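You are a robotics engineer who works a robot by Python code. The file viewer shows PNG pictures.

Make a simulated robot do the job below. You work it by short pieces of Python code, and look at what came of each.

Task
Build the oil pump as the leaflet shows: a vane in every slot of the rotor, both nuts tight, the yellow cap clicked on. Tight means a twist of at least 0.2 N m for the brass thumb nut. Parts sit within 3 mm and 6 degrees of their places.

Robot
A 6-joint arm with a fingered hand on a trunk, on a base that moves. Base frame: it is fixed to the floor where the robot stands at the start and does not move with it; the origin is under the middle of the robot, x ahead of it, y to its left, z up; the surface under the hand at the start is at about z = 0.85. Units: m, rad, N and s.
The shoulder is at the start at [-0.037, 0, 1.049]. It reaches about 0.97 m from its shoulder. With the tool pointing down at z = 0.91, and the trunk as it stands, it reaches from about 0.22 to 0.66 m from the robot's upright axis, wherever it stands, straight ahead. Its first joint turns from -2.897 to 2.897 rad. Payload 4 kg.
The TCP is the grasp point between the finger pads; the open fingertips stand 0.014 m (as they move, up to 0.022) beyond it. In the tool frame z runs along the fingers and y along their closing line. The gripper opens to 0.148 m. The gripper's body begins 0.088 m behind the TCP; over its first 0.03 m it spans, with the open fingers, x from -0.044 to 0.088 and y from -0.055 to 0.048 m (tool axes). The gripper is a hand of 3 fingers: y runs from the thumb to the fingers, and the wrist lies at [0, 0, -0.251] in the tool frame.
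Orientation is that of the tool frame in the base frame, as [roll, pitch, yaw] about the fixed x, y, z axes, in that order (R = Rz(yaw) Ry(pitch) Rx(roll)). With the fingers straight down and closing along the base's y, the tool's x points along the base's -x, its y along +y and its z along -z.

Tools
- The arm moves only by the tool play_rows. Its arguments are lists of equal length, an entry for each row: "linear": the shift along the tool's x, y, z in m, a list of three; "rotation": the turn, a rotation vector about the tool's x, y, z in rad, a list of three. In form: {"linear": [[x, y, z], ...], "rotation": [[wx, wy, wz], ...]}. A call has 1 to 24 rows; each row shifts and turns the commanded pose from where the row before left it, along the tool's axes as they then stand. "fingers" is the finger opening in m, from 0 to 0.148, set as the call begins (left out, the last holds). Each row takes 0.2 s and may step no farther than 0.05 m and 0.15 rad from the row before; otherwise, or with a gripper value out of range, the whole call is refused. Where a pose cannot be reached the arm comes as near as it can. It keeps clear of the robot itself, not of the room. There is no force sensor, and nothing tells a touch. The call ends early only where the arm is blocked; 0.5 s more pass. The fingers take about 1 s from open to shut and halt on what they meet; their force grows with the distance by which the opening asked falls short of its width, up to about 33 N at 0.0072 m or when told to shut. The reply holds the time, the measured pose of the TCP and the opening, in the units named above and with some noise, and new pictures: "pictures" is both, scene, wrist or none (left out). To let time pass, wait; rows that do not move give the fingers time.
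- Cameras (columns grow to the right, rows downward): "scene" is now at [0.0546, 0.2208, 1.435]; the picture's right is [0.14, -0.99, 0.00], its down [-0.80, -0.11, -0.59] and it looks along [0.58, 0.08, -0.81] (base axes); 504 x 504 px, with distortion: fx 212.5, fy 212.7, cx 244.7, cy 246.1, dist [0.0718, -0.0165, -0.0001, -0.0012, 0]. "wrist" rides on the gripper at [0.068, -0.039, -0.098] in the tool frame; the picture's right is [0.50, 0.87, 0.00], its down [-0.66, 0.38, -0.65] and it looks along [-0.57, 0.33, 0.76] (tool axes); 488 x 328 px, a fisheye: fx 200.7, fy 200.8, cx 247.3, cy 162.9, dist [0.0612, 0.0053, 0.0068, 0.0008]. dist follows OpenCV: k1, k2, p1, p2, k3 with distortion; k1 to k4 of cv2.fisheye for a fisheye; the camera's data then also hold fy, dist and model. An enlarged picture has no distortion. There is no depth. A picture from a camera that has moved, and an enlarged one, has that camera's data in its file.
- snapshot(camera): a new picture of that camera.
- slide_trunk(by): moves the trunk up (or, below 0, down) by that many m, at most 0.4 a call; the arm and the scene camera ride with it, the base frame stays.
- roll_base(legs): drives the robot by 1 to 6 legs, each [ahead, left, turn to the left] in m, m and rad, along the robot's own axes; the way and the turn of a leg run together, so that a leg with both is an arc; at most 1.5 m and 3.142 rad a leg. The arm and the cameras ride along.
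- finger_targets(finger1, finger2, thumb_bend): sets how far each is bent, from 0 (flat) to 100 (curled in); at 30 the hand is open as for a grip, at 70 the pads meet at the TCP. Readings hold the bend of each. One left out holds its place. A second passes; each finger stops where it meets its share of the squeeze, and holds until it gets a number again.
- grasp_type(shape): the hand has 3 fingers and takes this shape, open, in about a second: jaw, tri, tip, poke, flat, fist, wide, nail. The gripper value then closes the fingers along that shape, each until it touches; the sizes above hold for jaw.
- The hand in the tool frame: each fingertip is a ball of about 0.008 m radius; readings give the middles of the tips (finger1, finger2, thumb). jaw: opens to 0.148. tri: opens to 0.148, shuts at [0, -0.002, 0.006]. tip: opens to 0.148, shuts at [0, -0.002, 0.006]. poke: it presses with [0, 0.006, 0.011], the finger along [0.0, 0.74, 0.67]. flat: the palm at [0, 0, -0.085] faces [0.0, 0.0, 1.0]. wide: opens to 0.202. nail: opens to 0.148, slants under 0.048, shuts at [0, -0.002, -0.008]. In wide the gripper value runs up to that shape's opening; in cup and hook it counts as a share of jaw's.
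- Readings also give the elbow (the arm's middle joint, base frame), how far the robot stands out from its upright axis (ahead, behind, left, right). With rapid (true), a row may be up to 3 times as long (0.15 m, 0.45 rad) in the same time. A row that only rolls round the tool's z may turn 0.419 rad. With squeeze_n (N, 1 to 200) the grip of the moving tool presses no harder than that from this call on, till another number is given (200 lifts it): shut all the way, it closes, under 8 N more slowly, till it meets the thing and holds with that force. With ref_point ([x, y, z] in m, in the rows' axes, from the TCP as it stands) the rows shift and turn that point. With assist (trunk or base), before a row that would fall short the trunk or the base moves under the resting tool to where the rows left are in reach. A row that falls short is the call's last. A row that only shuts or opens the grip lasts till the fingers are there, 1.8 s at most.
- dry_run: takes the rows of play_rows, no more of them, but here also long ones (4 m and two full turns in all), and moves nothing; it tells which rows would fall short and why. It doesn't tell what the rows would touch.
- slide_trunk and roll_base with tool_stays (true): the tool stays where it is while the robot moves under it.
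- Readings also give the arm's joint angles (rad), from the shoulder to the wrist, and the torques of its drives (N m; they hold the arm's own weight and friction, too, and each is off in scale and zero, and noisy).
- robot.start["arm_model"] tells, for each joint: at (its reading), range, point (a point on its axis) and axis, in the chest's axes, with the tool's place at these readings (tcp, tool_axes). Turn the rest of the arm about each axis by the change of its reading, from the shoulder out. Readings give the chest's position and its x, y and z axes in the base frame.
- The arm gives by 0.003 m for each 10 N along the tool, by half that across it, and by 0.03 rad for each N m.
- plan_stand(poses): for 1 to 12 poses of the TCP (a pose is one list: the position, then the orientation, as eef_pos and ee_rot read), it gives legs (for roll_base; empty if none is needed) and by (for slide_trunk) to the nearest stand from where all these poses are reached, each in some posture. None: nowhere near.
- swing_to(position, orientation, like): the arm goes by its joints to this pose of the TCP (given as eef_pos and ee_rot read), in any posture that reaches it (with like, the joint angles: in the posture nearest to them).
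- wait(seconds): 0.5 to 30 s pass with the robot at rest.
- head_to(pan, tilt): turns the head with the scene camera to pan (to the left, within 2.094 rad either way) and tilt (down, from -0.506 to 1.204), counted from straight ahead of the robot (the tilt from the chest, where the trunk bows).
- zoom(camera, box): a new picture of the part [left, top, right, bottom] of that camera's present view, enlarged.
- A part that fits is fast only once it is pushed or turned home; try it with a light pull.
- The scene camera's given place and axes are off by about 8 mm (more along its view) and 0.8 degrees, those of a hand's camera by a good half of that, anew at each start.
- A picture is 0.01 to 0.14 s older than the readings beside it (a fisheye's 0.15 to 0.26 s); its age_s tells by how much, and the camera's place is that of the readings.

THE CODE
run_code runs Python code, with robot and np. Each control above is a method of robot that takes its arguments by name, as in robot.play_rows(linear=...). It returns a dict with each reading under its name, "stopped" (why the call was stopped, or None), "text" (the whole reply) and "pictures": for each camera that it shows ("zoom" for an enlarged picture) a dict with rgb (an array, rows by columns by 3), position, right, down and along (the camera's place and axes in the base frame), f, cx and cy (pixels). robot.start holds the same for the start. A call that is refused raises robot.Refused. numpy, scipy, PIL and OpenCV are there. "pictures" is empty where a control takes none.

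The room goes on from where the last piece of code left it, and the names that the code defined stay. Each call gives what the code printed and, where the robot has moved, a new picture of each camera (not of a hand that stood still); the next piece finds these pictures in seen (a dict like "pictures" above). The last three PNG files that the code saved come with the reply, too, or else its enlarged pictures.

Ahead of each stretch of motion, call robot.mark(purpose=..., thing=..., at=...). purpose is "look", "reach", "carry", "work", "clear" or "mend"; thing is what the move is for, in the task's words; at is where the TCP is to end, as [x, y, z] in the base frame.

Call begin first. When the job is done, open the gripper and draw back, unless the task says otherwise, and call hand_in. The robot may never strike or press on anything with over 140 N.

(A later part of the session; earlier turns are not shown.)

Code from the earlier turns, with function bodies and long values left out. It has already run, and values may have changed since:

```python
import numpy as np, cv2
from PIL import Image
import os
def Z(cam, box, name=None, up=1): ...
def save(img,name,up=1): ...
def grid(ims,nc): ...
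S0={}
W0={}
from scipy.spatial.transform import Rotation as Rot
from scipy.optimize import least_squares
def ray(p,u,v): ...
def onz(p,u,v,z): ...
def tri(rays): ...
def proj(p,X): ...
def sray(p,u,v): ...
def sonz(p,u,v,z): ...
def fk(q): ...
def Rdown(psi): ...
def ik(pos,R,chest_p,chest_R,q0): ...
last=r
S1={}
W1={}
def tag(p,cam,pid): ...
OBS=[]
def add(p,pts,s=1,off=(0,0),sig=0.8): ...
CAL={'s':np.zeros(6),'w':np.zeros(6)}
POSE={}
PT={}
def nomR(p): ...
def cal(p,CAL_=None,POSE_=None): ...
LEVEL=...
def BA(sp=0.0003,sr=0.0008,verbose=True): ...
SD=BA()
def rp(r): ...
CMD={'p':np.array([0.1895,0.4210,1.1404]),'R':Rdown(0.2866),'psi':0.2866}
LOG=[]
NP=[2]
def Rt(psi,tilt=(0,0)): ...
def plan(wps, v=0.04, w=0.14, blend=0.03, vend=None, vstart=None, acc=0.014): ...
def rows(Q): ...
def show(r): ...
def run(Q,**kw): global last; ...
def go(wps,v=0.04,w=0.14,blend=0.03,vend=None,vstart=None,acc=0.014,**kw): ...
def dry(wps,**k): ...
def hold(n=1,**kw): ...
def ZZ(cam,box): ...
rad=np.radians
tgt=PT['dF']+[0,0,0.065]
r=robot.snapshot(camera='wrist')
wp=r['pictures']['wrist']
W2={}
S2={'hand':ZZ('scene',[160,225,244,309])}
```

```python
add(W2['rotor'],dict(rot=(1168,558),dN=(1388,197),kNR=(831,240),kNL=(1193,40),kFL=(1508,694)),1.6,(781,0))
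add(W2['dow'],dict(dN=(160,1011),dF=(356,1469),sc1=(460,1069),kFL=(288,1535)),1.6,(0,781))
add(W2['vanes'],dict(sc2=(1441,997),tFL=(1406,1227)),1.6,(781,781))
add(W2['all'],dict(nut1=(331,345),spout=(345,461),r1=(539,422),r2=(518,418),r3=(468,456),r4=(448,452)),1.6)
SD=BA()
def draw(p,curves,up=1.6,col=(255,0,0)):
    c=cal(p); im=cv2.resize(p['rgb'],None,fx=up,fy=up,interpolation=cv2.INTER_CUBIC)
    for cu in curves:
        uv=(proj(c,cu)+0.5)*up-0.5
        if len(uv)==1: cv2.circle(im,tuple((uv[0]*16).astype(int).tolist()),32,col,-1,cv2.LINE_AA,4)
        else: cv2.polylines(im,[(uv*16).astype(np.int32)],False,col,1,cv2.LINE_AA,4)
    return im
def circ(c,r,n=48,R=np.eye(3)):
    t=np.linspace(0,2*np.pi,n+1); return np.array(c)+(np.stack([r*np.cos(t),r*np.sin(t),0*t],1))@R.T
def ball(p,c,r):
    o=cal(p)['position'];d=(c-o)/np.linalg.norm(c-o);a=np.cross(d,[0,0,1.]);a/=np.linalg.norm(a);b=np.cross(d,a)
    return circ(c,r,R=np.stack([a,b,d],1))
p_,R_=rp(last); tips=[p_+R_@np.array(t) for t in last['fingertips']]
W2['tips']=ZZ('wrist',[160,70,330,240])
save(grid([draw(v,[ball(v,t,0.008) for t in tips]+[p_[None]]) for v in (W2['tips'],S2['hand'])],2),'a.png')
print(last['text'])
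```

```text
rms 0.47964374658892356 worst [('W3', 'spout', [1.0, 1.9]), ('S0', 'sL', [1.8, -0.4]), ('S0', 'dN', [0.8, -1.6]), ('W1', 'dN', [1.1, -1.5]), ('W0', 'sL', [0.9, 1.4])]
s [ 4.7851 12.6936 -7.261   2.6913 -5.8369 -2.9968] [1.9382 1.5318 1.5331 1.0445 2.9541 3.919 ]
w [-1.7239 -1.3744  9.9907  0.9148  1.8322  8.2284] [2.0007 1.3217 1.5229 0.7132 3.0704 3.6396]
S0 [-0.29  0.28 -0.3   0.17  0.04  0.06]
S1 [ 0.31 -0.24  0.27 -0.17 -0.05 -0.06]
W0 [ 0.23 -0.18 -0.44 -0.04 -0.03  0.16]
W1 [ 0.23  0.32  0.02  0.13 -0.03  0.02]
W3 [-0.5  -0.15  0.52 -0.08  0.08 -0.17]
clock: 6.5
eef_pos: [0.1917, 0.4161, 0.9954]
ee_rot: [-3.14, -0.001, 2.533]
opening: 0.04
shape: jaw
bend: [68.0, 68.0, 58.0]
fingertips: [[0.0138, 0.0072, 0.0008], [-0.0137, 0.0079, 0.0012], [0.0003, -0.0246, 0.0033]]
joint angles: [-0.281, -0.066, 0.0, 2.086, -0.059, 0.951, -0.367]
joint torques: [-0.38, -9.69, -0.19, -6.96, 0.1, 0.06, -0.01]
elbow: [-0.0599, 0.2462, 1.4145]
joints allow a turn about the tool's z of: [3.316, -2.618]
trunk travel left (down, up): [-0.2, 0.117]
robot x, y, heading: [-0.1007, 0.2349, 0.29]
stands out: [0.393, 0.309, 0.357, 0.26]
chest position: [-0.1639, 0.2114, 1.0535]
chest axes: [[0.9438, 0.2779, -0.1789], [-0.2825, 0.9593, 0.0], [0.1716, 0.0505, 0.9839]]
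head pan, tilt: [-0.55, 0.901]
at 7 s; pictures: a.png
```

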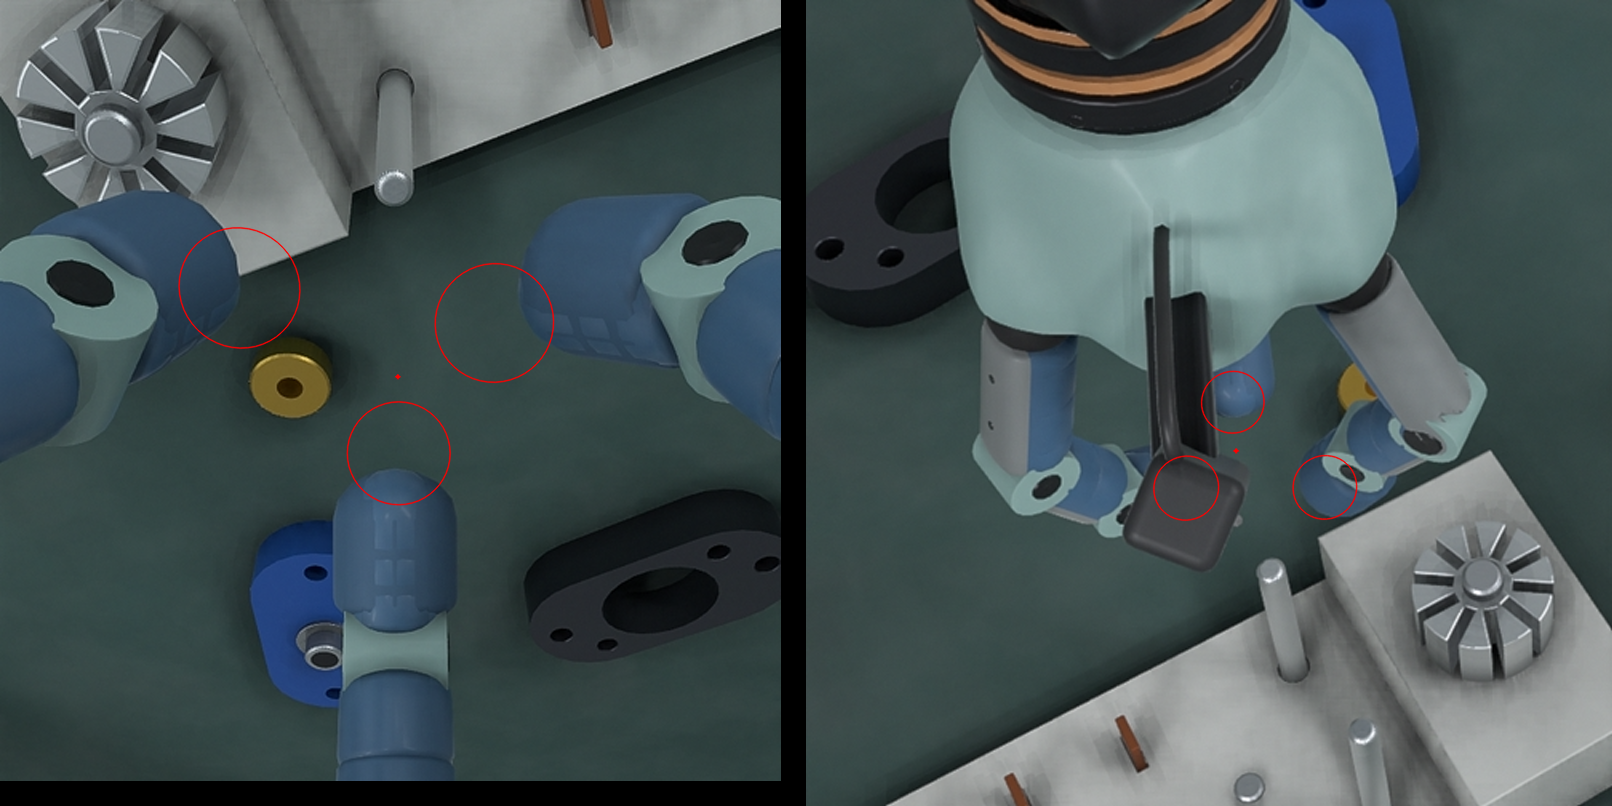

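```python
r=robot.wait(seconds=0.5); last=r; show(r); print(r['fingertips']); NP[0]+=1
p_,R_=rp(last); tips=[p_+R_@np.array(t) for t in last['fingertips']]
a=ZZ('wrist',[160,70,330,240]); b=ZZ('scene',[160,225,244,309]); print(a['position'],a['right'],b['position'])
save(grid([draw(v,[ball(v,t,0.008) for t in tips]+[p_[None]]) for v in (a,b)],2),'a.png')
def T(p,x,y,s=1.6,off=(0,0)): return ray(cal(p),(x-off[0]+.5)/s-.5,(y-off[1]+.5)/s-.5)
for n,rs in dict(thd=[T(W2['tips'],81,283),T(S2['hand'],1351,472,off=(806,0))],thm=[T(W2['all'],72,341),T(S2['hand'],1419,440,off=(806,0))],f1m=[T(W2['all'],640,343),T(S2['hand'],1046,487,off=(806,0))]).items():
    x,e=tri(rs); print(n,(R_.T@(x-p_)*1e3).round(1),np.round(np.array(e)*1e3,2))
```

```text
t 7.0 pos [191.8 416.3 995.5] err [-0.2  0.9  0.5] rerr [-0.4  3.9 -0.7] psi -34.6 open 0.0382 bend [60.0, 60.0, 59.0] q [-0.281, -0.066, 0.0, 2.086, -0.059, 0.951, -0.368] tau [-0.4, -10.02, -0.31, -6.63, 0.13, 0.05, 0.0] 
[[0.0233, 0.0126, 0.0059], [-0.0227, 0.0128, 0.0063], [0.0005, -0.0282, 0.0062]]
[0.1148 0.4226 1.0938] [ 0.0798  0.9968 -0.002 ] [-0.1022  0.4047  1.4386]
thd [ 11.9 -40.4 -27.5] [1.39 1.39]
thm [ 10.2 -58.7 -50.3] [0.68 0.68]
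f1m [ 52.1  12.8 -53.6] [1.22 1.22]
at 7 s; pictures: scene, wrist, a.png
```

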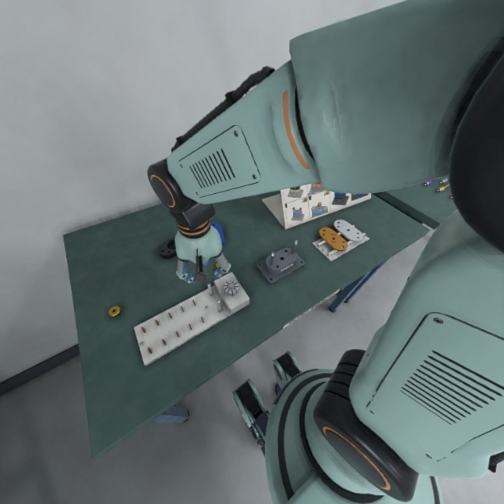

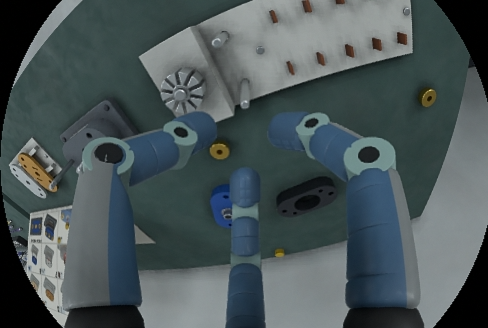

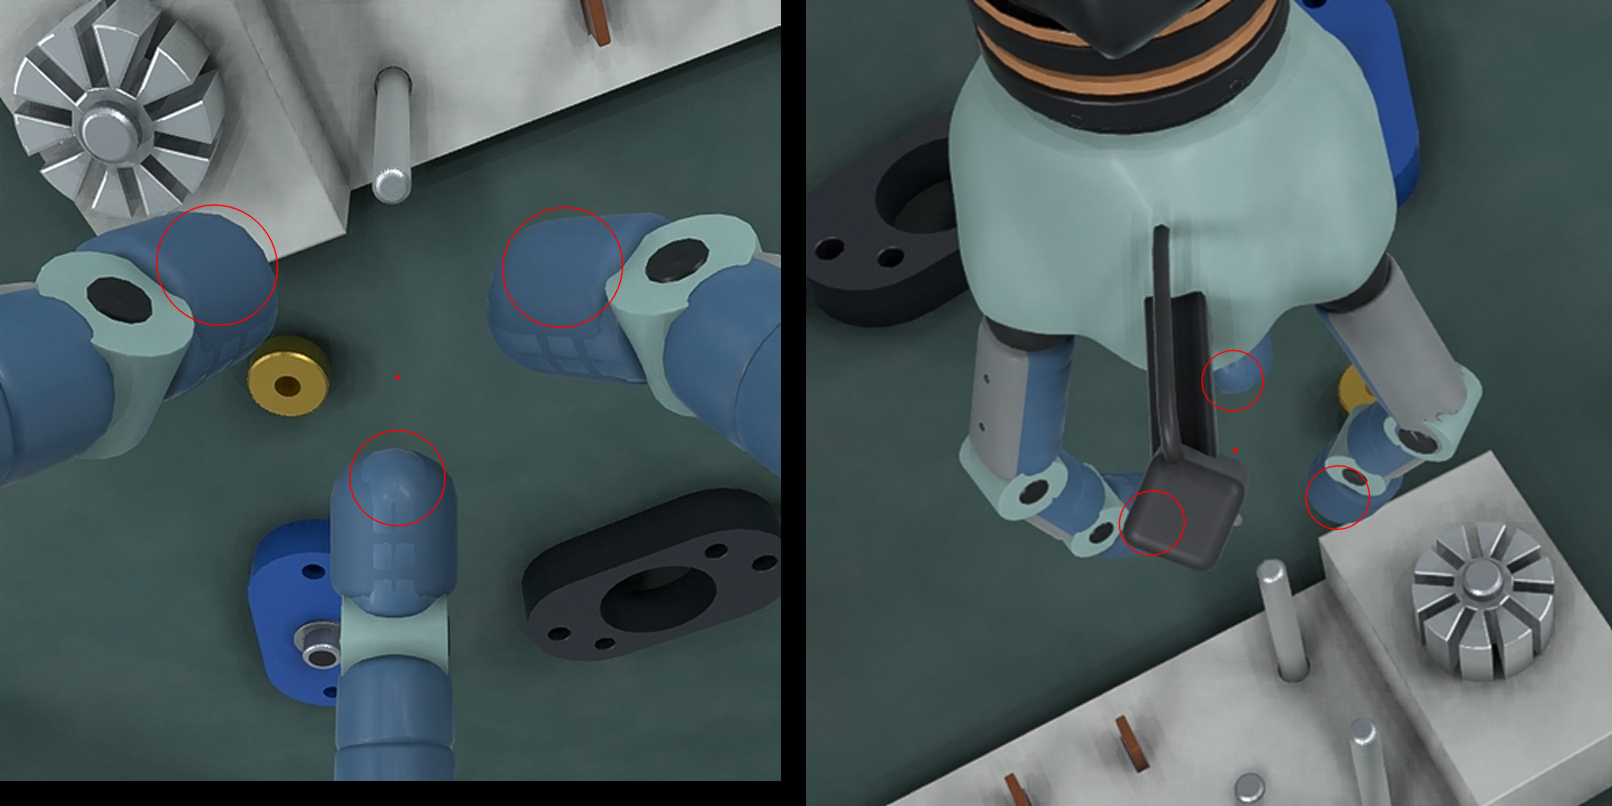

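```python
for i in range(4):
    r=robot.wait(seconds=0.5); last=r; show(r); print(r['fingertips'])
NP[0]+=1
p_,R_=rp(last); tips=[p_+R_@np.array(t) for t in last['fingertips']]
a=ZZ('wrist',[160,70,330,240]); b=ZZ('scene',[160,225,244,309]); print(a['position'],a['right'],b['position'])
save(grid([draw(v,[ball(v,t,0.008) for t in tips]+[p_[None]]) for v in (a,b)],2),'a.png')
```

```text
t 7.5 pos [191.8 416.3 995.5] err [-0.2  0.9  0.5] rerr [-0.4  3.9 -0.7] psi -34.6 open 0.0393 bend [59.0, 59.0, 59.0] q [-0.281, -0.066, 0.0, 2.086, -0.059, 0.951, -0.368] tau [-0.14, -9.83, -0.28, -6.65, 0.09, 0.06, 0.01] 
[[0.0232, 0.0147, 0.0055], [-0.0244, 0.0138, 0.0064], [0.0005, -0.0282, 0.0062]]
t 8.0 pos [191.8 416.3 995.5] err [-0.2  0.9  0.5] rerr [-0.4  3.9 -0.7] psi -34.6 open 0.0396 bend [59.0, 59.0, 59.0] q [-0.281, -0.066, 0.0, 2.086, -0.059, 0.951, -0.368] tau [-0.18, -9.75, -0.31, -6.54, 0.08, 0.08, 0.02] 
[[0.0232, 0.0147, 0.0055], [-0.0244, 0.0138, 0.0064], [0.0005, -0.0282, 0.0062]]
t 8.6 pos [191.8 416.3 995.5] err [-0.2  0.9  0.5] rerr [-0.4  3.9 -0.7] psi -34.6 open 0.0396 bend [59.0, 59.0, 59.0] q [-0.281, -0.066, 0.0, 2.086, -0.059, 0.951, -0.368] tau [-0.15, -9.75, -0.33, -6.61, 0.12, 0.05, 0.03] 
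[[0.0232, 0.0147, 0.0055], [-0.0244, 0.0138, 0.0064], [0.0005, -0.0282, 0.0062]]
t 9.1 pos [191.8 416.3 995.5] err [-0.2  0.9  0.5] rerr [-0.4  3.9 -0.7] psi -34.6 open 0.0396 bend [59.0, 59.0, 59.0] q [-0.281, -0.066, 0.0, 2.086, -0.059, 0.951, -0.368] tau [-0.14, -9.7, -0.27, -6.42, 0.1, 0.05, 0.0] 
[[0.0232, 0.0147, 0.0055], [-0.0244, 0.0138, 0.0064], [0.0005, -0.0282, 0.0062]]
[0.1147 0.4225 1.0938] [ 0.0797  0.9969 -0.002 ] [-0.1022  0.4047  1.4386]
at 9 s; pictures: scene, wrist, a.png
```

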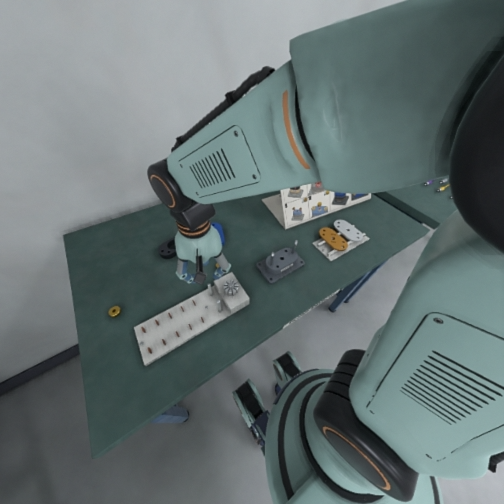

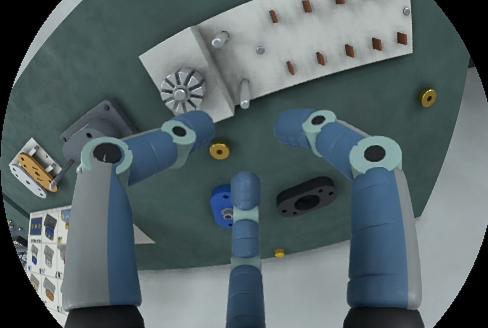

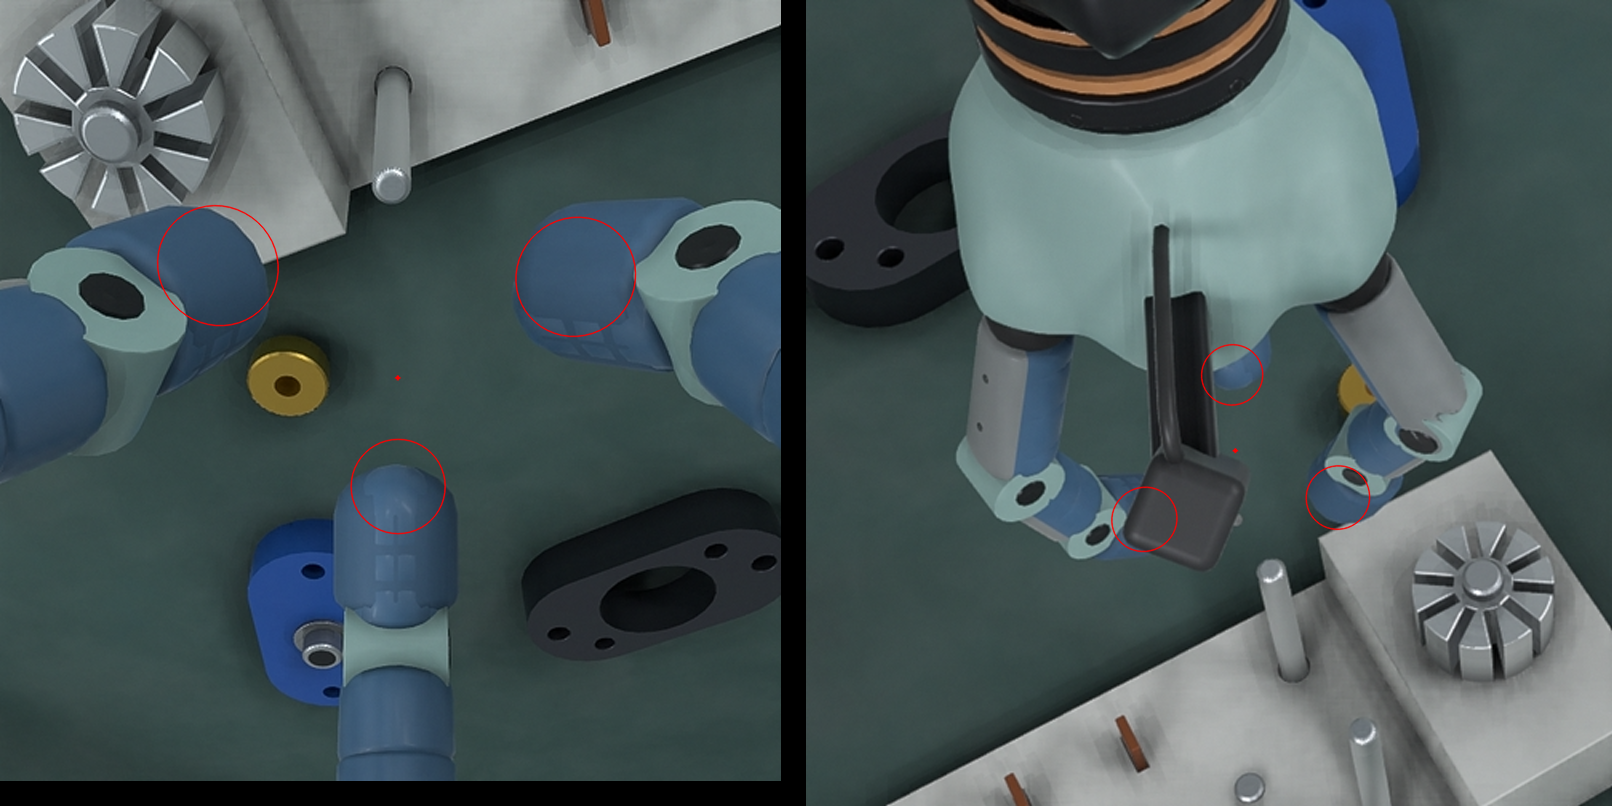

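```python
OBS[:]=[o for o in OBS if o[0]['pid']!='W3']; POSE.pop('W3',None)
W2={}
for n,bx in dict(rotor=[140,30,240,130],dow=[200,20,300,120],vanes=[290,0,420,110],far=[200,130,340,270]).items():
    W2[n]=ZZ('wrist',bx)
def marks(p,up=1.6,names=None):
    im=cv2.resize(p['rgb'],None,fx=up,fy=up,interpolation=cv2.INTER_CUBIC);c=cal(p)
    for n,X in PT.items():
        if names and n not in names: continue
        if (X-c['position'])@c['along']<0.01: continue
        u,v=(proj(c,X)[0]+0.5)*up-0.5
        if 0<=u<im.shape[1] and 0<=v<im.shape[0]:
            cv2.circle(im,(int(u*16),int(v*16)),24,(255,0,0),-1,cv2.LINE_AA,4);cv2.putText(im,n,(int(u)+8,int(v)-8),0,0.4,(255,255,0),1)
    return im
save(grid([cv2.resize(p['rgb'],None,fx=1.6,fy=1.6,interpolation=cv2.INTER_CUBIC) for p in W2.values()],2),'a.png')
ims=[]
for cam,bx in [('wrist',[150,85,231,166]),('wrist',[260,85,341,166]),('wrist',[205,150,286,231]),('scene',[195,250,237,292])]:
    v=ZZ(cam,bx); im=draw(v,[ball(v,t,0.008) for t in tips],up=1.0); ims.append(np.clip(im.astype(float)*1.5,0,255).astype(np.uint8))
save(grid(ims,4),'b.png')
```

```text
at 9 s; pictures: a.png
```

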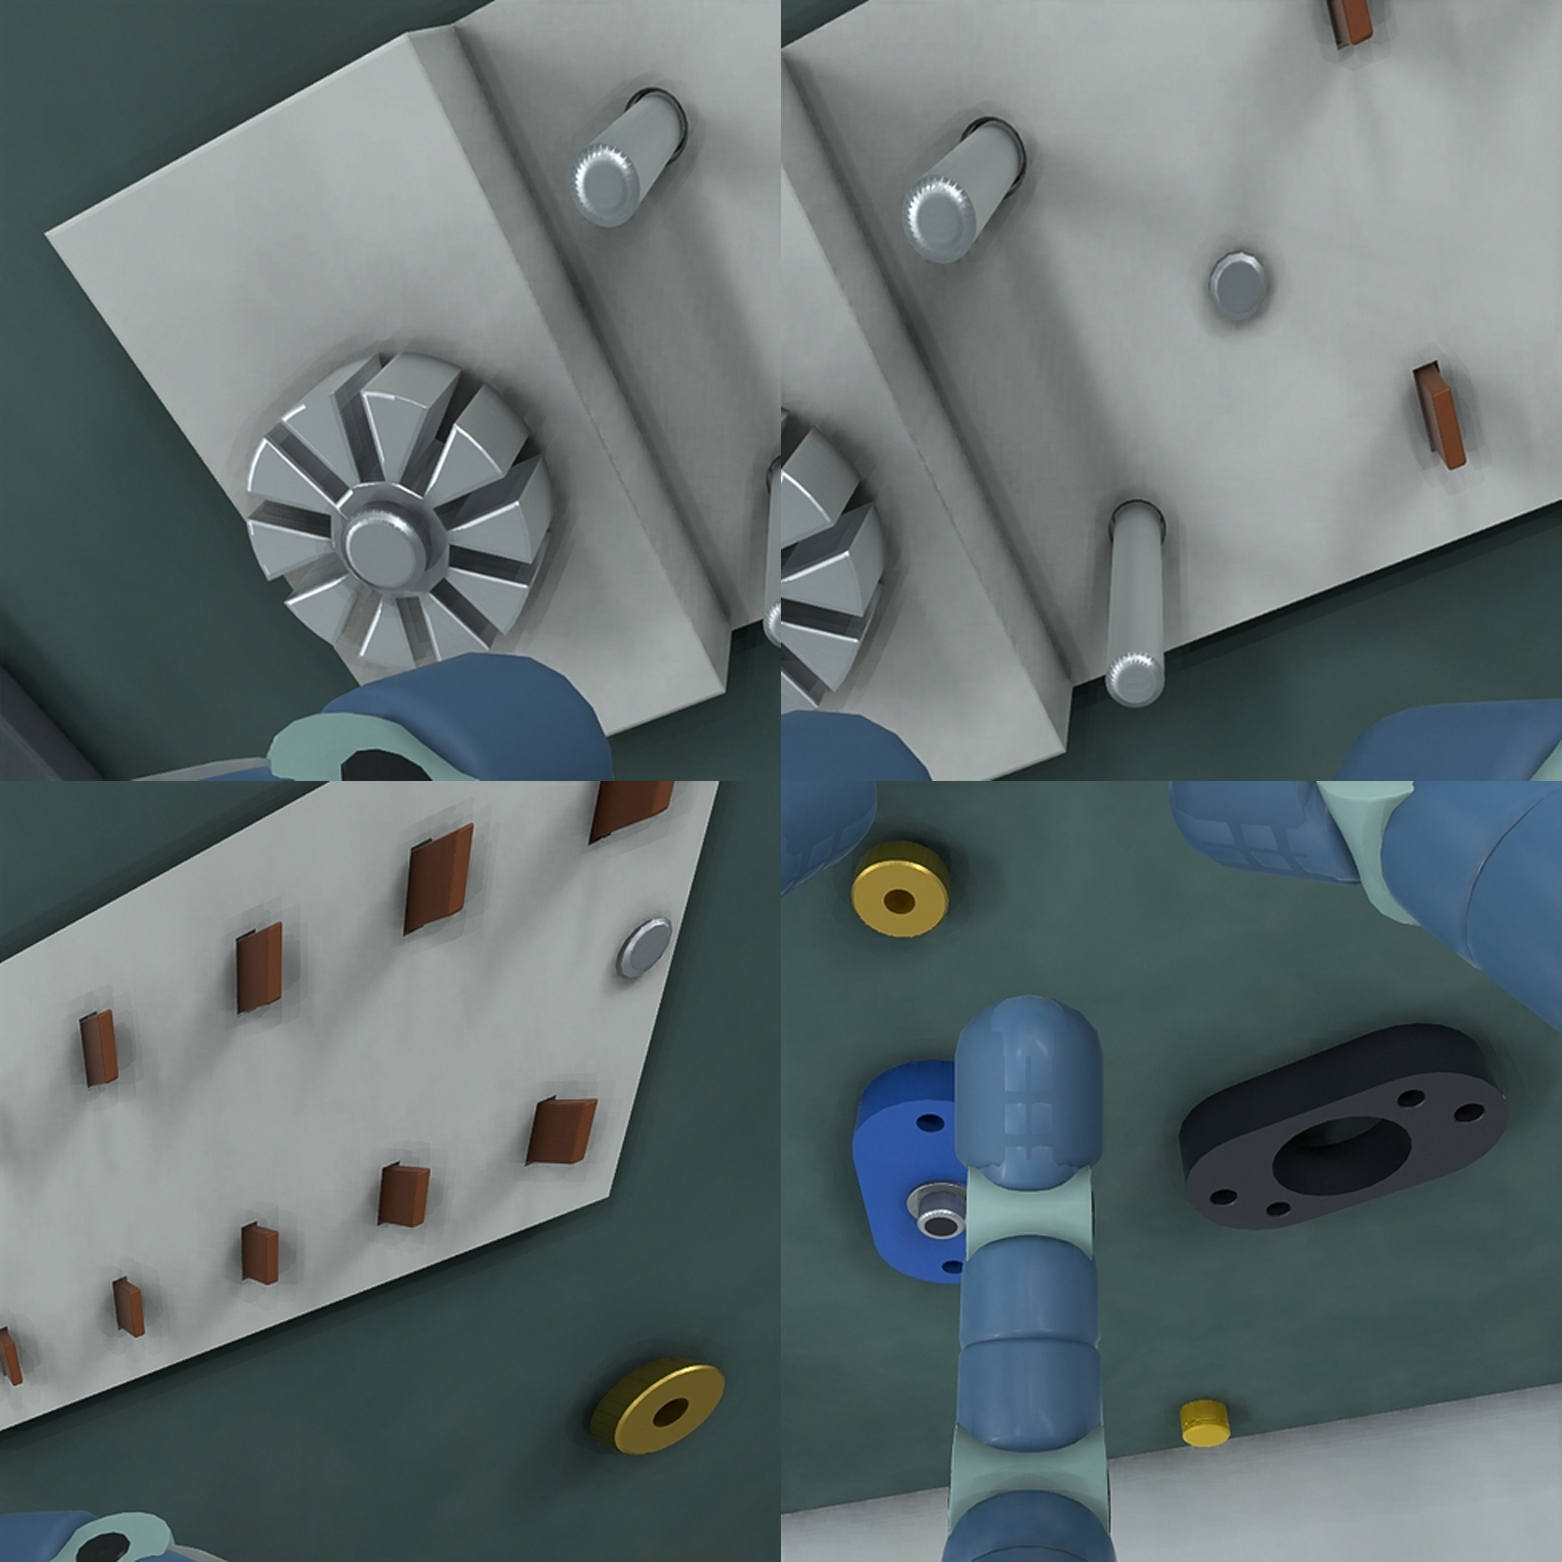

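```python
add(W2['rotor'],dict(rot=(383,555),dN=(604,192),kNR=(45,234),kNL=(409,34),kFL=(725,691)),1.6,(0,0))
add(W2['dow'],dict(dN=(936,225),dF=(1134,685),sc1=(1239,285),kFL=(1065,751)),1.6,(781,0))
add(W2['vanes'],dict(sc2=(646,947),tFL=(609,1196),nut2=(671,1412)),1.6,(0,781))
add(W2['far'],dict(nut1=(899,901),spout=(940,1226),uN=(930,1123),r1=(1469,1112),r2=(1411,1098),r3=(1278,1209),r4=(1223,1197)),1.6,(781,781))
add(S0['nut'],dict(nut2=(1124,390)),1.6,(806,0))
SD=BA()
print(os.getcwd(),os.listdir('.')[-12:],Image.open('b.png').size)
save(grid(ims,2),'c.png',1.3)
```

```text
rms 0.4491270389122122 worst [('S0', 'sL', [1.8, -0.4]), ('S0', 'dN', [0.9, -1.8]), ('W1', 'dN', [1.0, -1.7]), ('W0', 'sL', [0.9, 1.4]), ('S1', 'sL', [0.5, 1.3])]
s [ 3.8395 13.201  -7.8334  2.1349 -6.066  -2.8302] [1.893  1.4935 1.5102 1.0163 2.9763 3.9516]
w [-0.0743 -0.9545 10.0468  1.1874  2.1114  8.5418] [1.8737 1.2813 1.4963 0.6958 3.1004 3.6683]
S0 [-0.33  0.18 -0.22  0.15  0.05  0.09]
S1 [ 0.34 -0.14  0.19 -0.14 -0.05 -0.09]
W0 [ 0.17 -0.15 -0.48 -0.03 -0.01  0.11]
W1 [ 0.09  0.13  0.06  0.11 -0.05  0.03]
W5 [-0.27  0.01  0.51 -0.08  0.07 -0.13]
/workdir/runs/start0 ['now.json', '.link', '.new', 'a.png', '.mark', 'c.png', '.shown', 'printed.txt', 'pics', 'b.png'] (2016, 504)
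at 9 s; pictures: c.png
```

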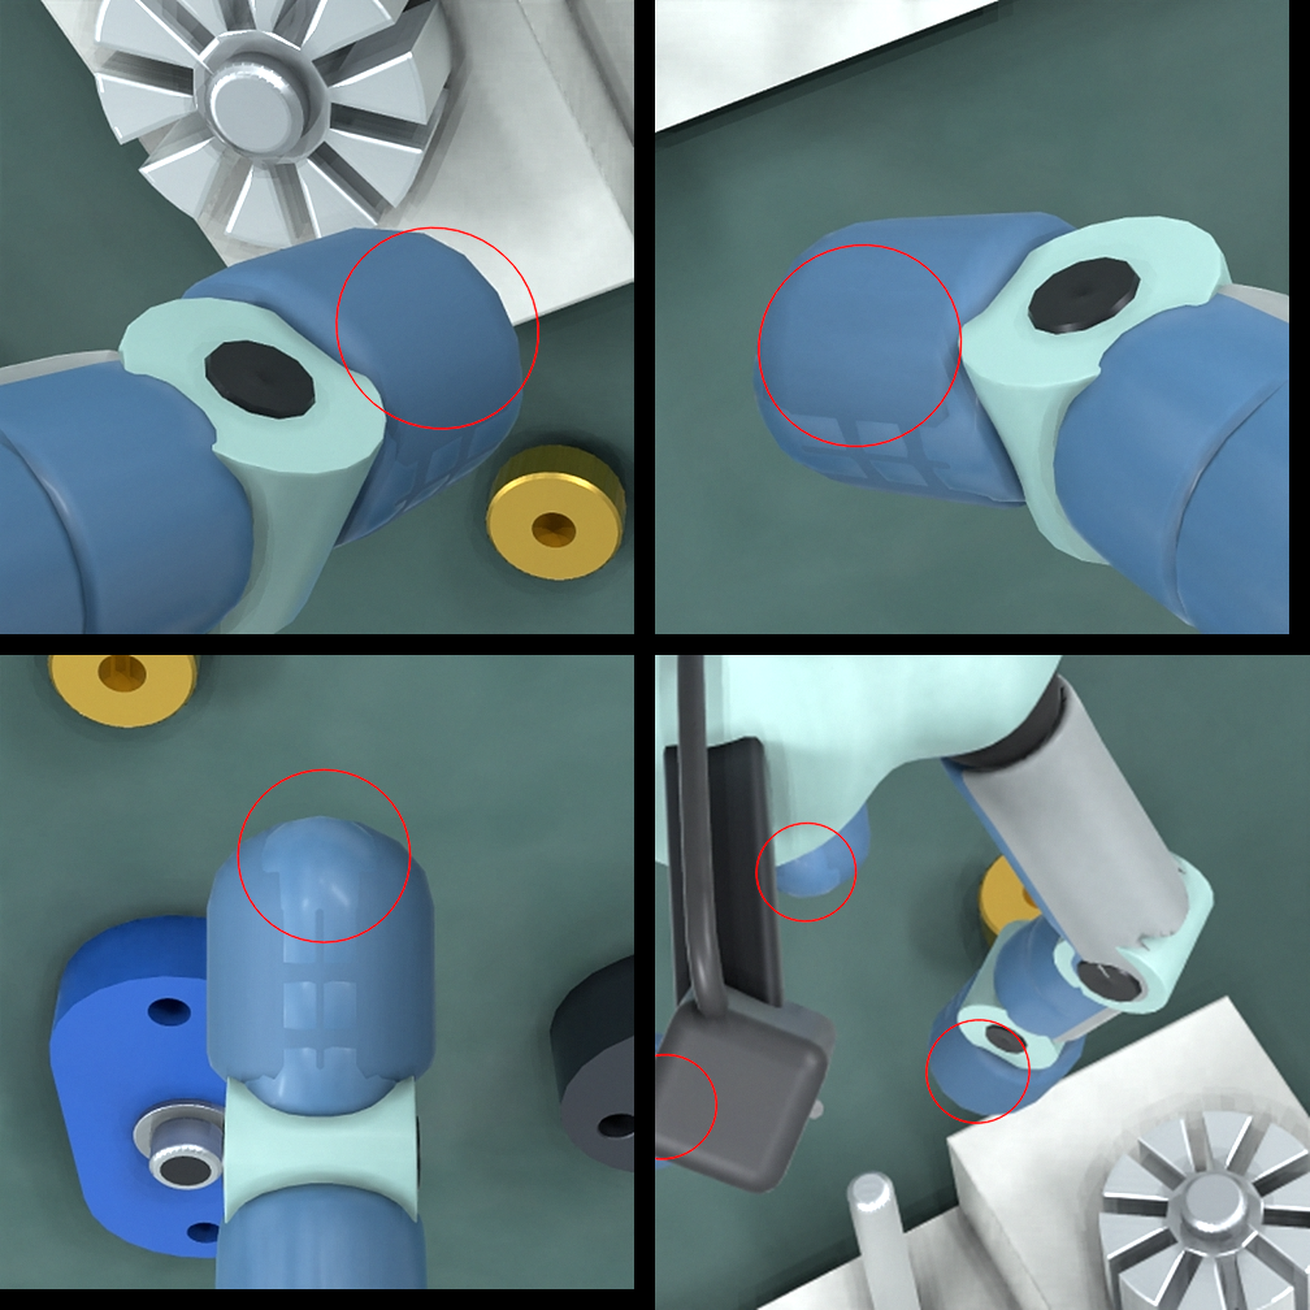

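```python
import inspect
ZPRI=[-0.010,0.0002]
FS={'s':0.0,'w':0.0}
def cal(p,CAL_=None,POSE_=None):
    if 'R0' not in p: p['R0']=nomR(p)
    c=CAL[p['cam']]+POSE.get(p['pid'],np.zeros(6)); R0=p['R0']
    R=R0@Rot.from_rotvec(c[:3]).as_matrix()
    return dict(position=p['position']+R0@c[3:],right=R[:,0],down=R[:,1],along=R[:,2],f=p['f']*(1+FS[p['cam']]),cx=p['cx'],cy=p['cy'],rgb=p['rgb'])
from scipy.sparse import lil_matrix
def BA(sp=0.0002,sr=0.0008,verbose=True,sf=1e-5):
    names=sorted({o[1] for o in OBS}); pids=sorted({o[0]['pid'] for o in OBS})
    for n in names:
        if n not in PT: PT[n]=tri([ray(cal(o[0]),o[2],o[3]) for o in OBS if o[1]==n])[0]
    x0=np.r_[CAL['s'],CAL['w'],FS['s'],FS['w'],np.concatenate([POSE.get(i,np.zeros(6)) for i in pids]),np.concatenate([PT[n] for n in names])]
    ni={n:i for i,n in enumerate(names)}; pi_={n:i for i,n in enumerate(pids)}
    for o in OBS: cal(o[0])
    R0=np.array([o[0]['R0'] for o in OBS]);P0=np.array([o[0]['position'] for o in OBS]);K=np.array([[o[0]['f'],o[0]['cx'],o[0]['cy']] for o in OBS])
    UV=np.array([o[2:5] for o in OBS]);ci=np.array([o[0]['cam']=='w' for o in OBS]).astype(int);pj=np.array([pi_[o[0]['pid']] for o in OBS]);nj=np.array([ni[o[1]] for o in OBS])
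    def un(x): return x[:12].reshape(2,6),x[12:14],x[14:14+6*len(pids)].reshape(-1,6),x[14+6*len(pids):].reshape(-1,3)
    qs=np.array([[sr]*3+[sp]*3 if i not in('S0','W0') else [0.002]*3+[0.001]*3 for i in pids])
    def f(x):
        C,F,Q,X=un(x); c=C[ci]+Q[pj]
        Xc=np.einsum('nji,nj->ni',R0,X[nj]-P0)-c[:,3:]
        Xc=Rot.from_rotvec(-c[:,:3]).apply(Xc)
        e=(K[:,1:]+K[:,:1]*(1+F[ci][:,None])*Xc[:,:2]/Xc[:,2:]-UV[:,:2])/UV[:,2:]
        pr=[C[0]/np.r_[[0.014]*3,0.008,0.008,0.012],C[1]/np.r_[[0.008]*3,0.005,0.005,0.012],(Q/qs).ravel(),F/sf,[(C[1][4]*0.654-C[1][5]*0.7565-ZPRI[0])/ZPRI[1]]]
        for g in LEVEL:
            z=np.array([X[ni[n],2] for n in g if n in ni])
            if len(z)>1: pr.append((z-z.mean())/0.0001)
        return np.concatenate([e.ravel()]+pr)
    s=least_squares(f,x0,x_scale=0.001,method='lm')
    C,F,Q,X=un(s.x); CAL['s']=C[0].copy();CAL['w']=C[1].copy();FS['s'],FS['w']=F
    for i in pids: POSE[i]=Q[pi_[i]].copy()
    for n in names: PT[n]=X[ni[n]].copy()
    e=s.fun[:2*len(OBS)].reshape(-1,2); cov=np.linalg.inv(s.jac.T@s.jac); sd=np.sqrt(np.diag(cov))
    if verbose:
        print('rms',round(np.sqrt((e**2).mean()),3),'cost',round(s.cost,1),'worst',[(OBS[i][0]['pid'],OBS[i][1],e[i].round(1).tolist()) for i in np.argsort(-np.abs(e).max(1))[:5]])
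        print('s',(CAL['s']*1e3).round(2),(sd[:6]*1e3).round(2));print('w',(CAL['w']*1e3).round(2),(sd[6:12]*1e3).round(2),'F',F,sd[12:14])
        for i in pids[-8:]: print(i,(POSE[i]*1e3).round(2))
    return {n:un(sd)[3][ni[n]] for n in names}
SD=BA(sf=0.02); SD=BA()
print(PT['dF'],SD['dF'],PT['C'])
tgt=PT['dF']+[0,0,-0.006]
robot.mark(purpose='reach',thing='first dowel pin',at=tgt.tolist())
Q=plan([(tgt-[-0.0002,0.0005,0],CMD['psi'])],v=0.02,vend=0.004)
r=run(np.vstack([Q,Q[-1:],Q[-1:]]))
print(r['fingertips'])
W3={}
for n,bx in dict(c=[185,60,305,180],up=[190,0,310,100]).items():
    W3[n]=ZZ('wrist',bx)
print(W3['c']['position'],W3['c']['right'],W3['c']['along'])
save(grid([marks(p) for p in W3.values()],2),'a.png')
```

```text
rms 0.438 cost 29.9 worst [('W1', 'dN', [0.8, -1.7]), ('S0', 'sL', [1.7, -0.2]), ('S0', 'dN', [0.7, -1.5]), ('W0', 'sL', [0.9, 1.4]), ('S1', 'sL', [0.6, 1.3])]
s [ 2.74 12.38 -8.21  2.25 -3.77  2.74] [2.17 2.39 2.6  1.35 1.42 2.15]
w [ 0.67  0.28 10.2   0.99 -1.08 12.28] [2.01 2.17 2.45 0.65 0.59 0.52] F [-0.0026  0.0015] [0.003  0.0018]
S0 [-0.64  0.15 -0.11  0.42 -0.06  0.47]
S1 [ 0.11  0.02 -0.01 -0.02 -0.   -0.02]
W0 [ 0.52 -0.55 -0.94  0.03  0.24  0.31]
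W1 [ 0.03  0.04 -0.02  0.01 -0.01 -0.  ]
W5 [-0.11  0.05  0.27 -0.01  0.01 -0.01]
rms 0.442 cost 30.6 worst [('W1', 'dN', [0.9, -1.7]), ('S0', 'dN', [0.9, -1.7]), ('S0', 'sL', [1.6, -0.3]), ('W0', 'sL', [0.9, 1.4]), ('S1', 'sL', [0.5, 1.3])]
s [ 2.97 12.5  -8.27  2.29 -3.78  0.93] [2.13 2.38 2.6  1.35 1.37 1.03]
w [ 0.48  0.18 10.19  0.89 -0.99 12.36] [1.97 2.17 2.45 0.64 0.53 0.47] F [-0.  0.] [0. 0.]
S0 [-0.66 -0.1  -0.15  0.61 -0.11  0.59]
S1 [ 0.12  0.06 -0.   -0.02  0.   -0.02]
W0 [ 0.31 -0.52 -1.08 -0.12  0.15  0.46]
W1 [ 0.08  0.1  -0.08  0.02 -0.03  0.01]
W5 [-0.12 -0.02  0.35 -0.01  0.02 -0.03]
[0.1935 0.415  0.9247] [0.0005 0.0006 0.0007] [0.2448 0.178  0.8909]
t 10.5 pos [192.3 415.3 919.3] err [-1.4  0.8  0.6] rerr [-0.4  3.9 -0.7] psi -34.6 open 0.0396 bend [59.0, 59.0, 59.0] q [-0.269, 0.061, 0.0, 2.182, -0.07, 0.728, -0.365] tau [-0.13, -11.73, -0.16, -5.47, 0.09, 0.01, 0.03] 
[[0.0232, 0.0147, 0.0055], [-0.0244, 0.0138, 0.0064], [0.0005, -0.0282, 0.0062]]
[0.115  0.4223 1.0168] [0.0812 0.9967 0.0002] [ 0.6506 -0.0528 -0.7576]
at 11 s; pictures: scene, wrist, a.png
```

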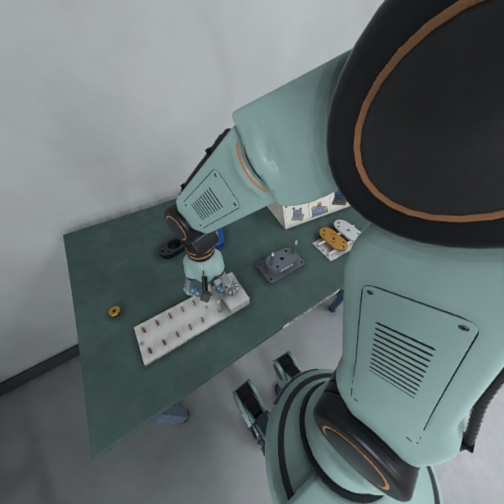

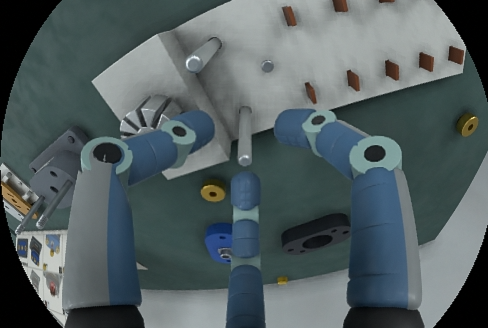

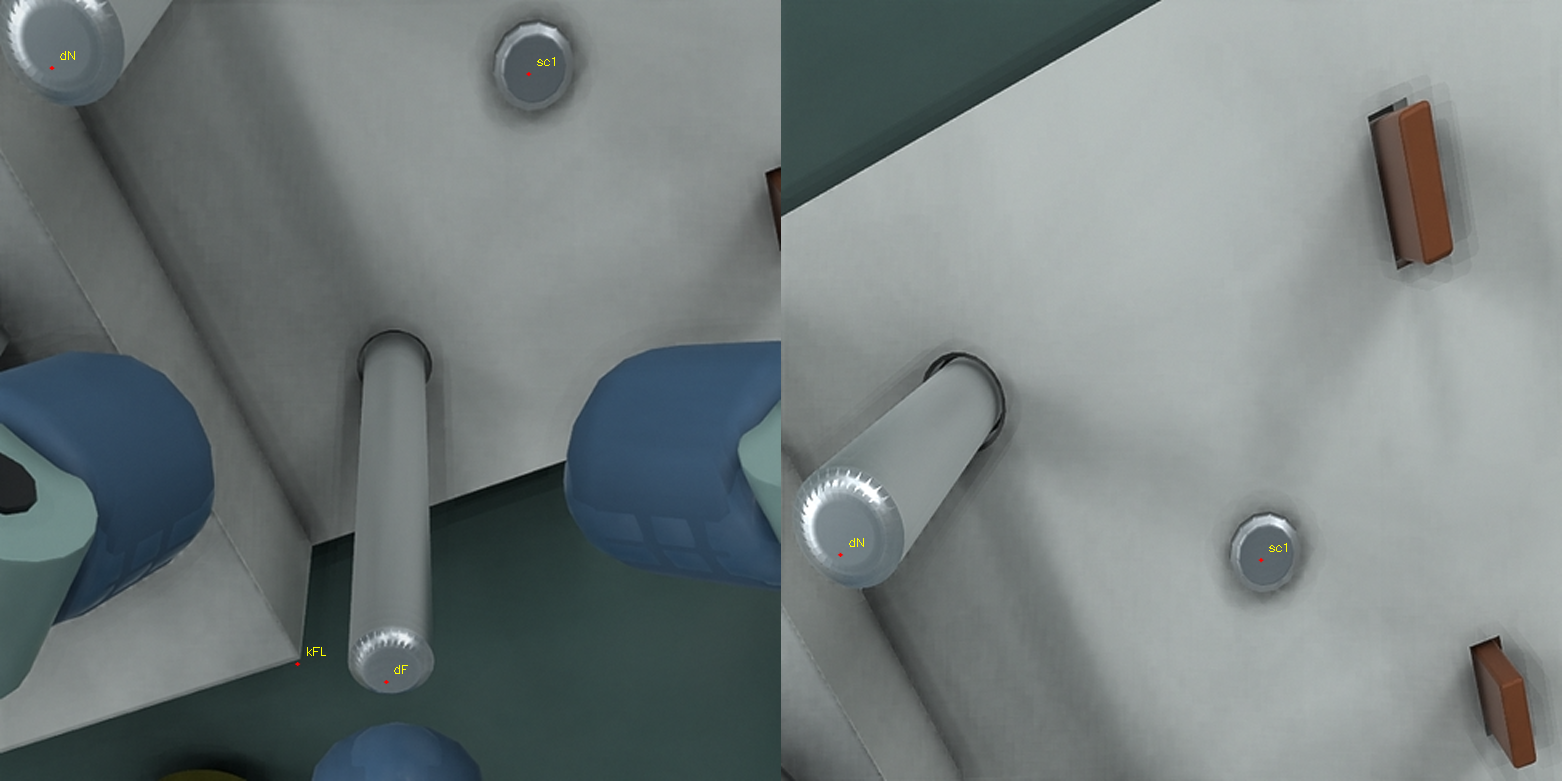

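```python
add(W3['c'],dict(dF=(390,668),sc1=(534,68),kFL=(301,659)),1.6,(0,0),1.0)
add(W3['up'],dict(dN=(843,529),sc1=(1266,554)),1.6,(781,0),1.0)
for n,bx in dict(far=[190,170,370,300],left=[80,20,200,140],right=[360,20,480,140]).items():
    W3[n]=ZZ('wrist',bx)
SD=BA(sp=0.0003,sr=0.001)
save(grid([marks(W3[n],up=1.3) for n in ('far','left','right')],3),'a.png')
# tool pose from the camera's place
for v,(c,rr) in [(W2['dow'],LOG[0]),(W3['c'],LOG[1])]:
    p_,R_=rp(rr); print((R_.T@(v['position']-p_)*1e3).round(2), (c['R'].T@(v['position']-c['p'])*1e3).round(2), c['R'].T@v['along'], c['R'].T@v['right'])
    T_=fk(rr['joint angles']); cR=np.array(rr['chest axes']).T; print('fk',((cR@T_[:3,3]+rr['chest position'])*1e3).round(1), Rot.from_matrix(cR@T_[:3,:3]@c['R'].T).as_rotvec()*1e3)
```

```text
rms 0.514 cost 47.0 worst [('W1', 'dN', [0.8, -2.3]), ('W6', 'dN', [0.4, 2.3]), ('W5', 'sc1', [-0.7, 1.8]), ('W6', 'sc1', [-0.3, -1.8]), ('W5', 'dN', [-0.3, -1.7])]
s [ 2.93 12.62 -8.57  1.67 -3.59  1.06] [2.1  2.41 2.65 1.39 1.33 1.05]
w [ 1.86  0.19  9.52  1.27 -0.47 12.81] [1.9  2.2  2.49 0.72 0.55 0.49] F [-0.  0.] [0. 0.]
S0 [-0.85 -0.25 -0.21  0.66 -0.43  0.6 ]
S1 [ 0.23  0.13  0.01 -0.06  0.03 -0.05]
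W0 [-0.17 -0.4  -0.62 -0.06  0.09  0.44]
W1 [-0.33  0.32  0.28  0.05 -0.06  0.02]
W5 [-0.27  0.01  0.78  0.16 -0.42 -0.41]
W6 [ 0.68 -0.24 -0.75 -0.2   0.47  0.36]
[ 66.93 -38.93 -98.27] [ 67.63 -38.07 -98.75] [-0.5654  0.3251  0.758 ] [0.5005 0.8658 0.002 ]
fk [191.1 414.8 994.9] [ 0.6264  2.1949 -2.6268]
[ 67.87 -38.43 -97.2 ] [ 69.26 -38.26 -98.07] [-0.5655  0.326   0.7576] [ 0.4991  0.8665 -0.0002]
fk [192.1 414.6 919.2] [0.0435 1.9171 1.5262]
at 11 s; pictures: a.png
```

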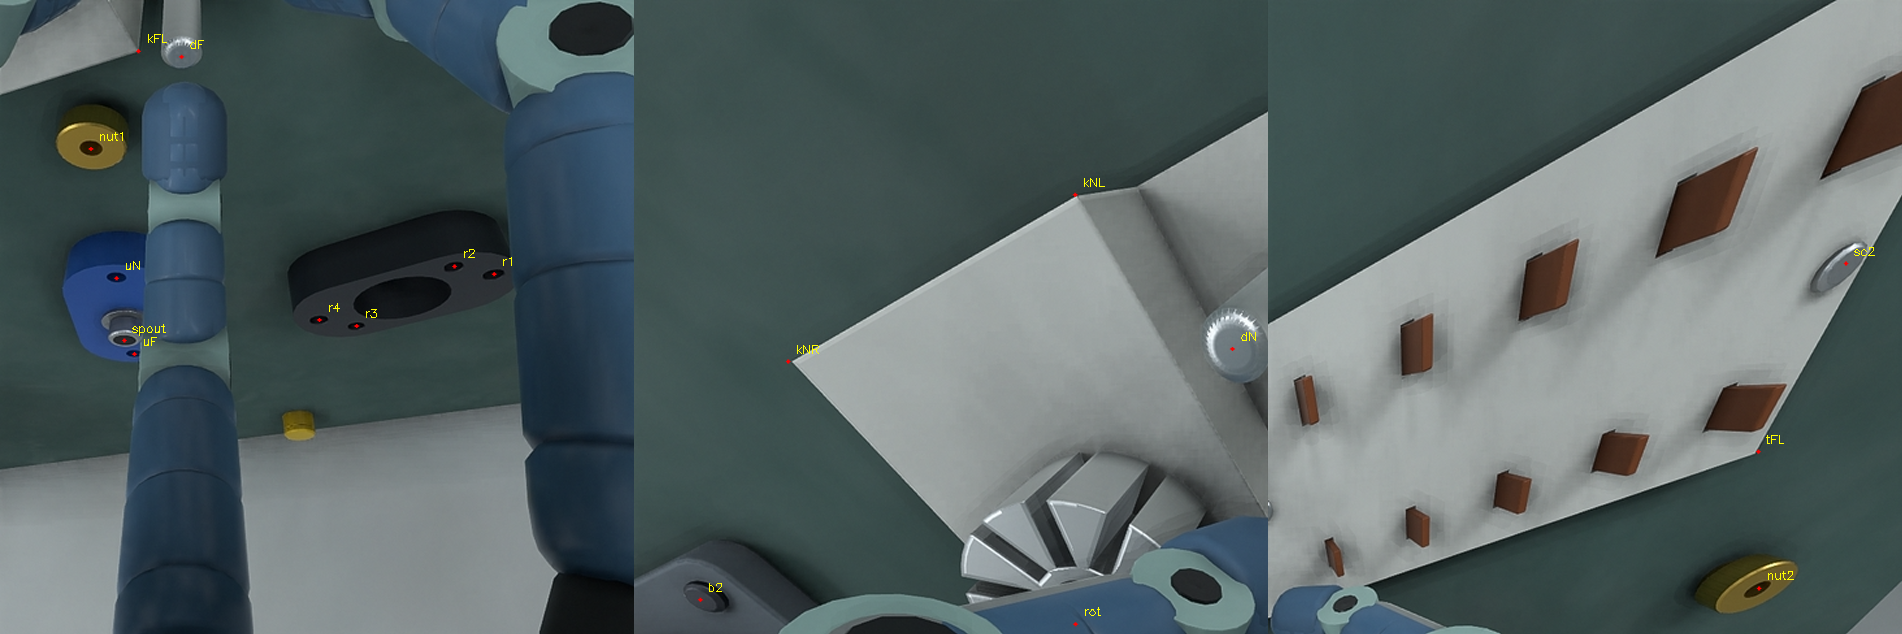

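```python
robot.mark(purpose='reach',thing='first dowel pin',at=CMD['p'].tolist())
r=hold(1,fingers=0.0,squeeze_n=15)
print(r['fingertips'])
r=robot.wait(seconds=0.5); last=r; NP[0]+=1; show(r); print(r['fingertips'])
W4={'c':ZZ('wrist',[185,60,305,180])}
S4=ZZ('scene',[170,245,254,329])
save(grid([marks(W4['c']),marks(S4)],2),'a.png')
```

```text
t 12.5 pos [192.3 415.3 919.4] err [-1.4  0.8  0.7] rerr [-0.4  3.9 -0.7] psi -34.6 open 0.0044 bend [70.0, 70.0, 68.0] q [-0.269, 0.061, 0.0, 2.182, -0.07, 0.728, -0.363] tau [-0.3, -11.19, -0.26, -5.73, 0.1, 0.07, 0.01] 
[[0.0081, 0.0048, 0.0056], [-0.0069, 0.0038, 0.0045], [-0.0001, -0.0092, 0.0049]]
t 13.0 pos [192.3 415.3 919.4] err [-1.4  0.8  0.7] rerr [-0.4  3.9 -0.7] psi -34.6 open 0.0046 bend [70.0, 70.0, 68.0] q [-0.269, 0.061, 0.0, 2.182, -0.07, 0.728, -0.363] tau [-0.42, -11.53, -0.3, -5.67, 0.09, 0.06, 0.02] 
[[0.0081, 0.0048, 0.0056], [-0.0069, 0.0038, 0.0045], [-0.0001, -0.0092, 0.0049]]
at 13 s; pictures: scene, wrist, a.png
```

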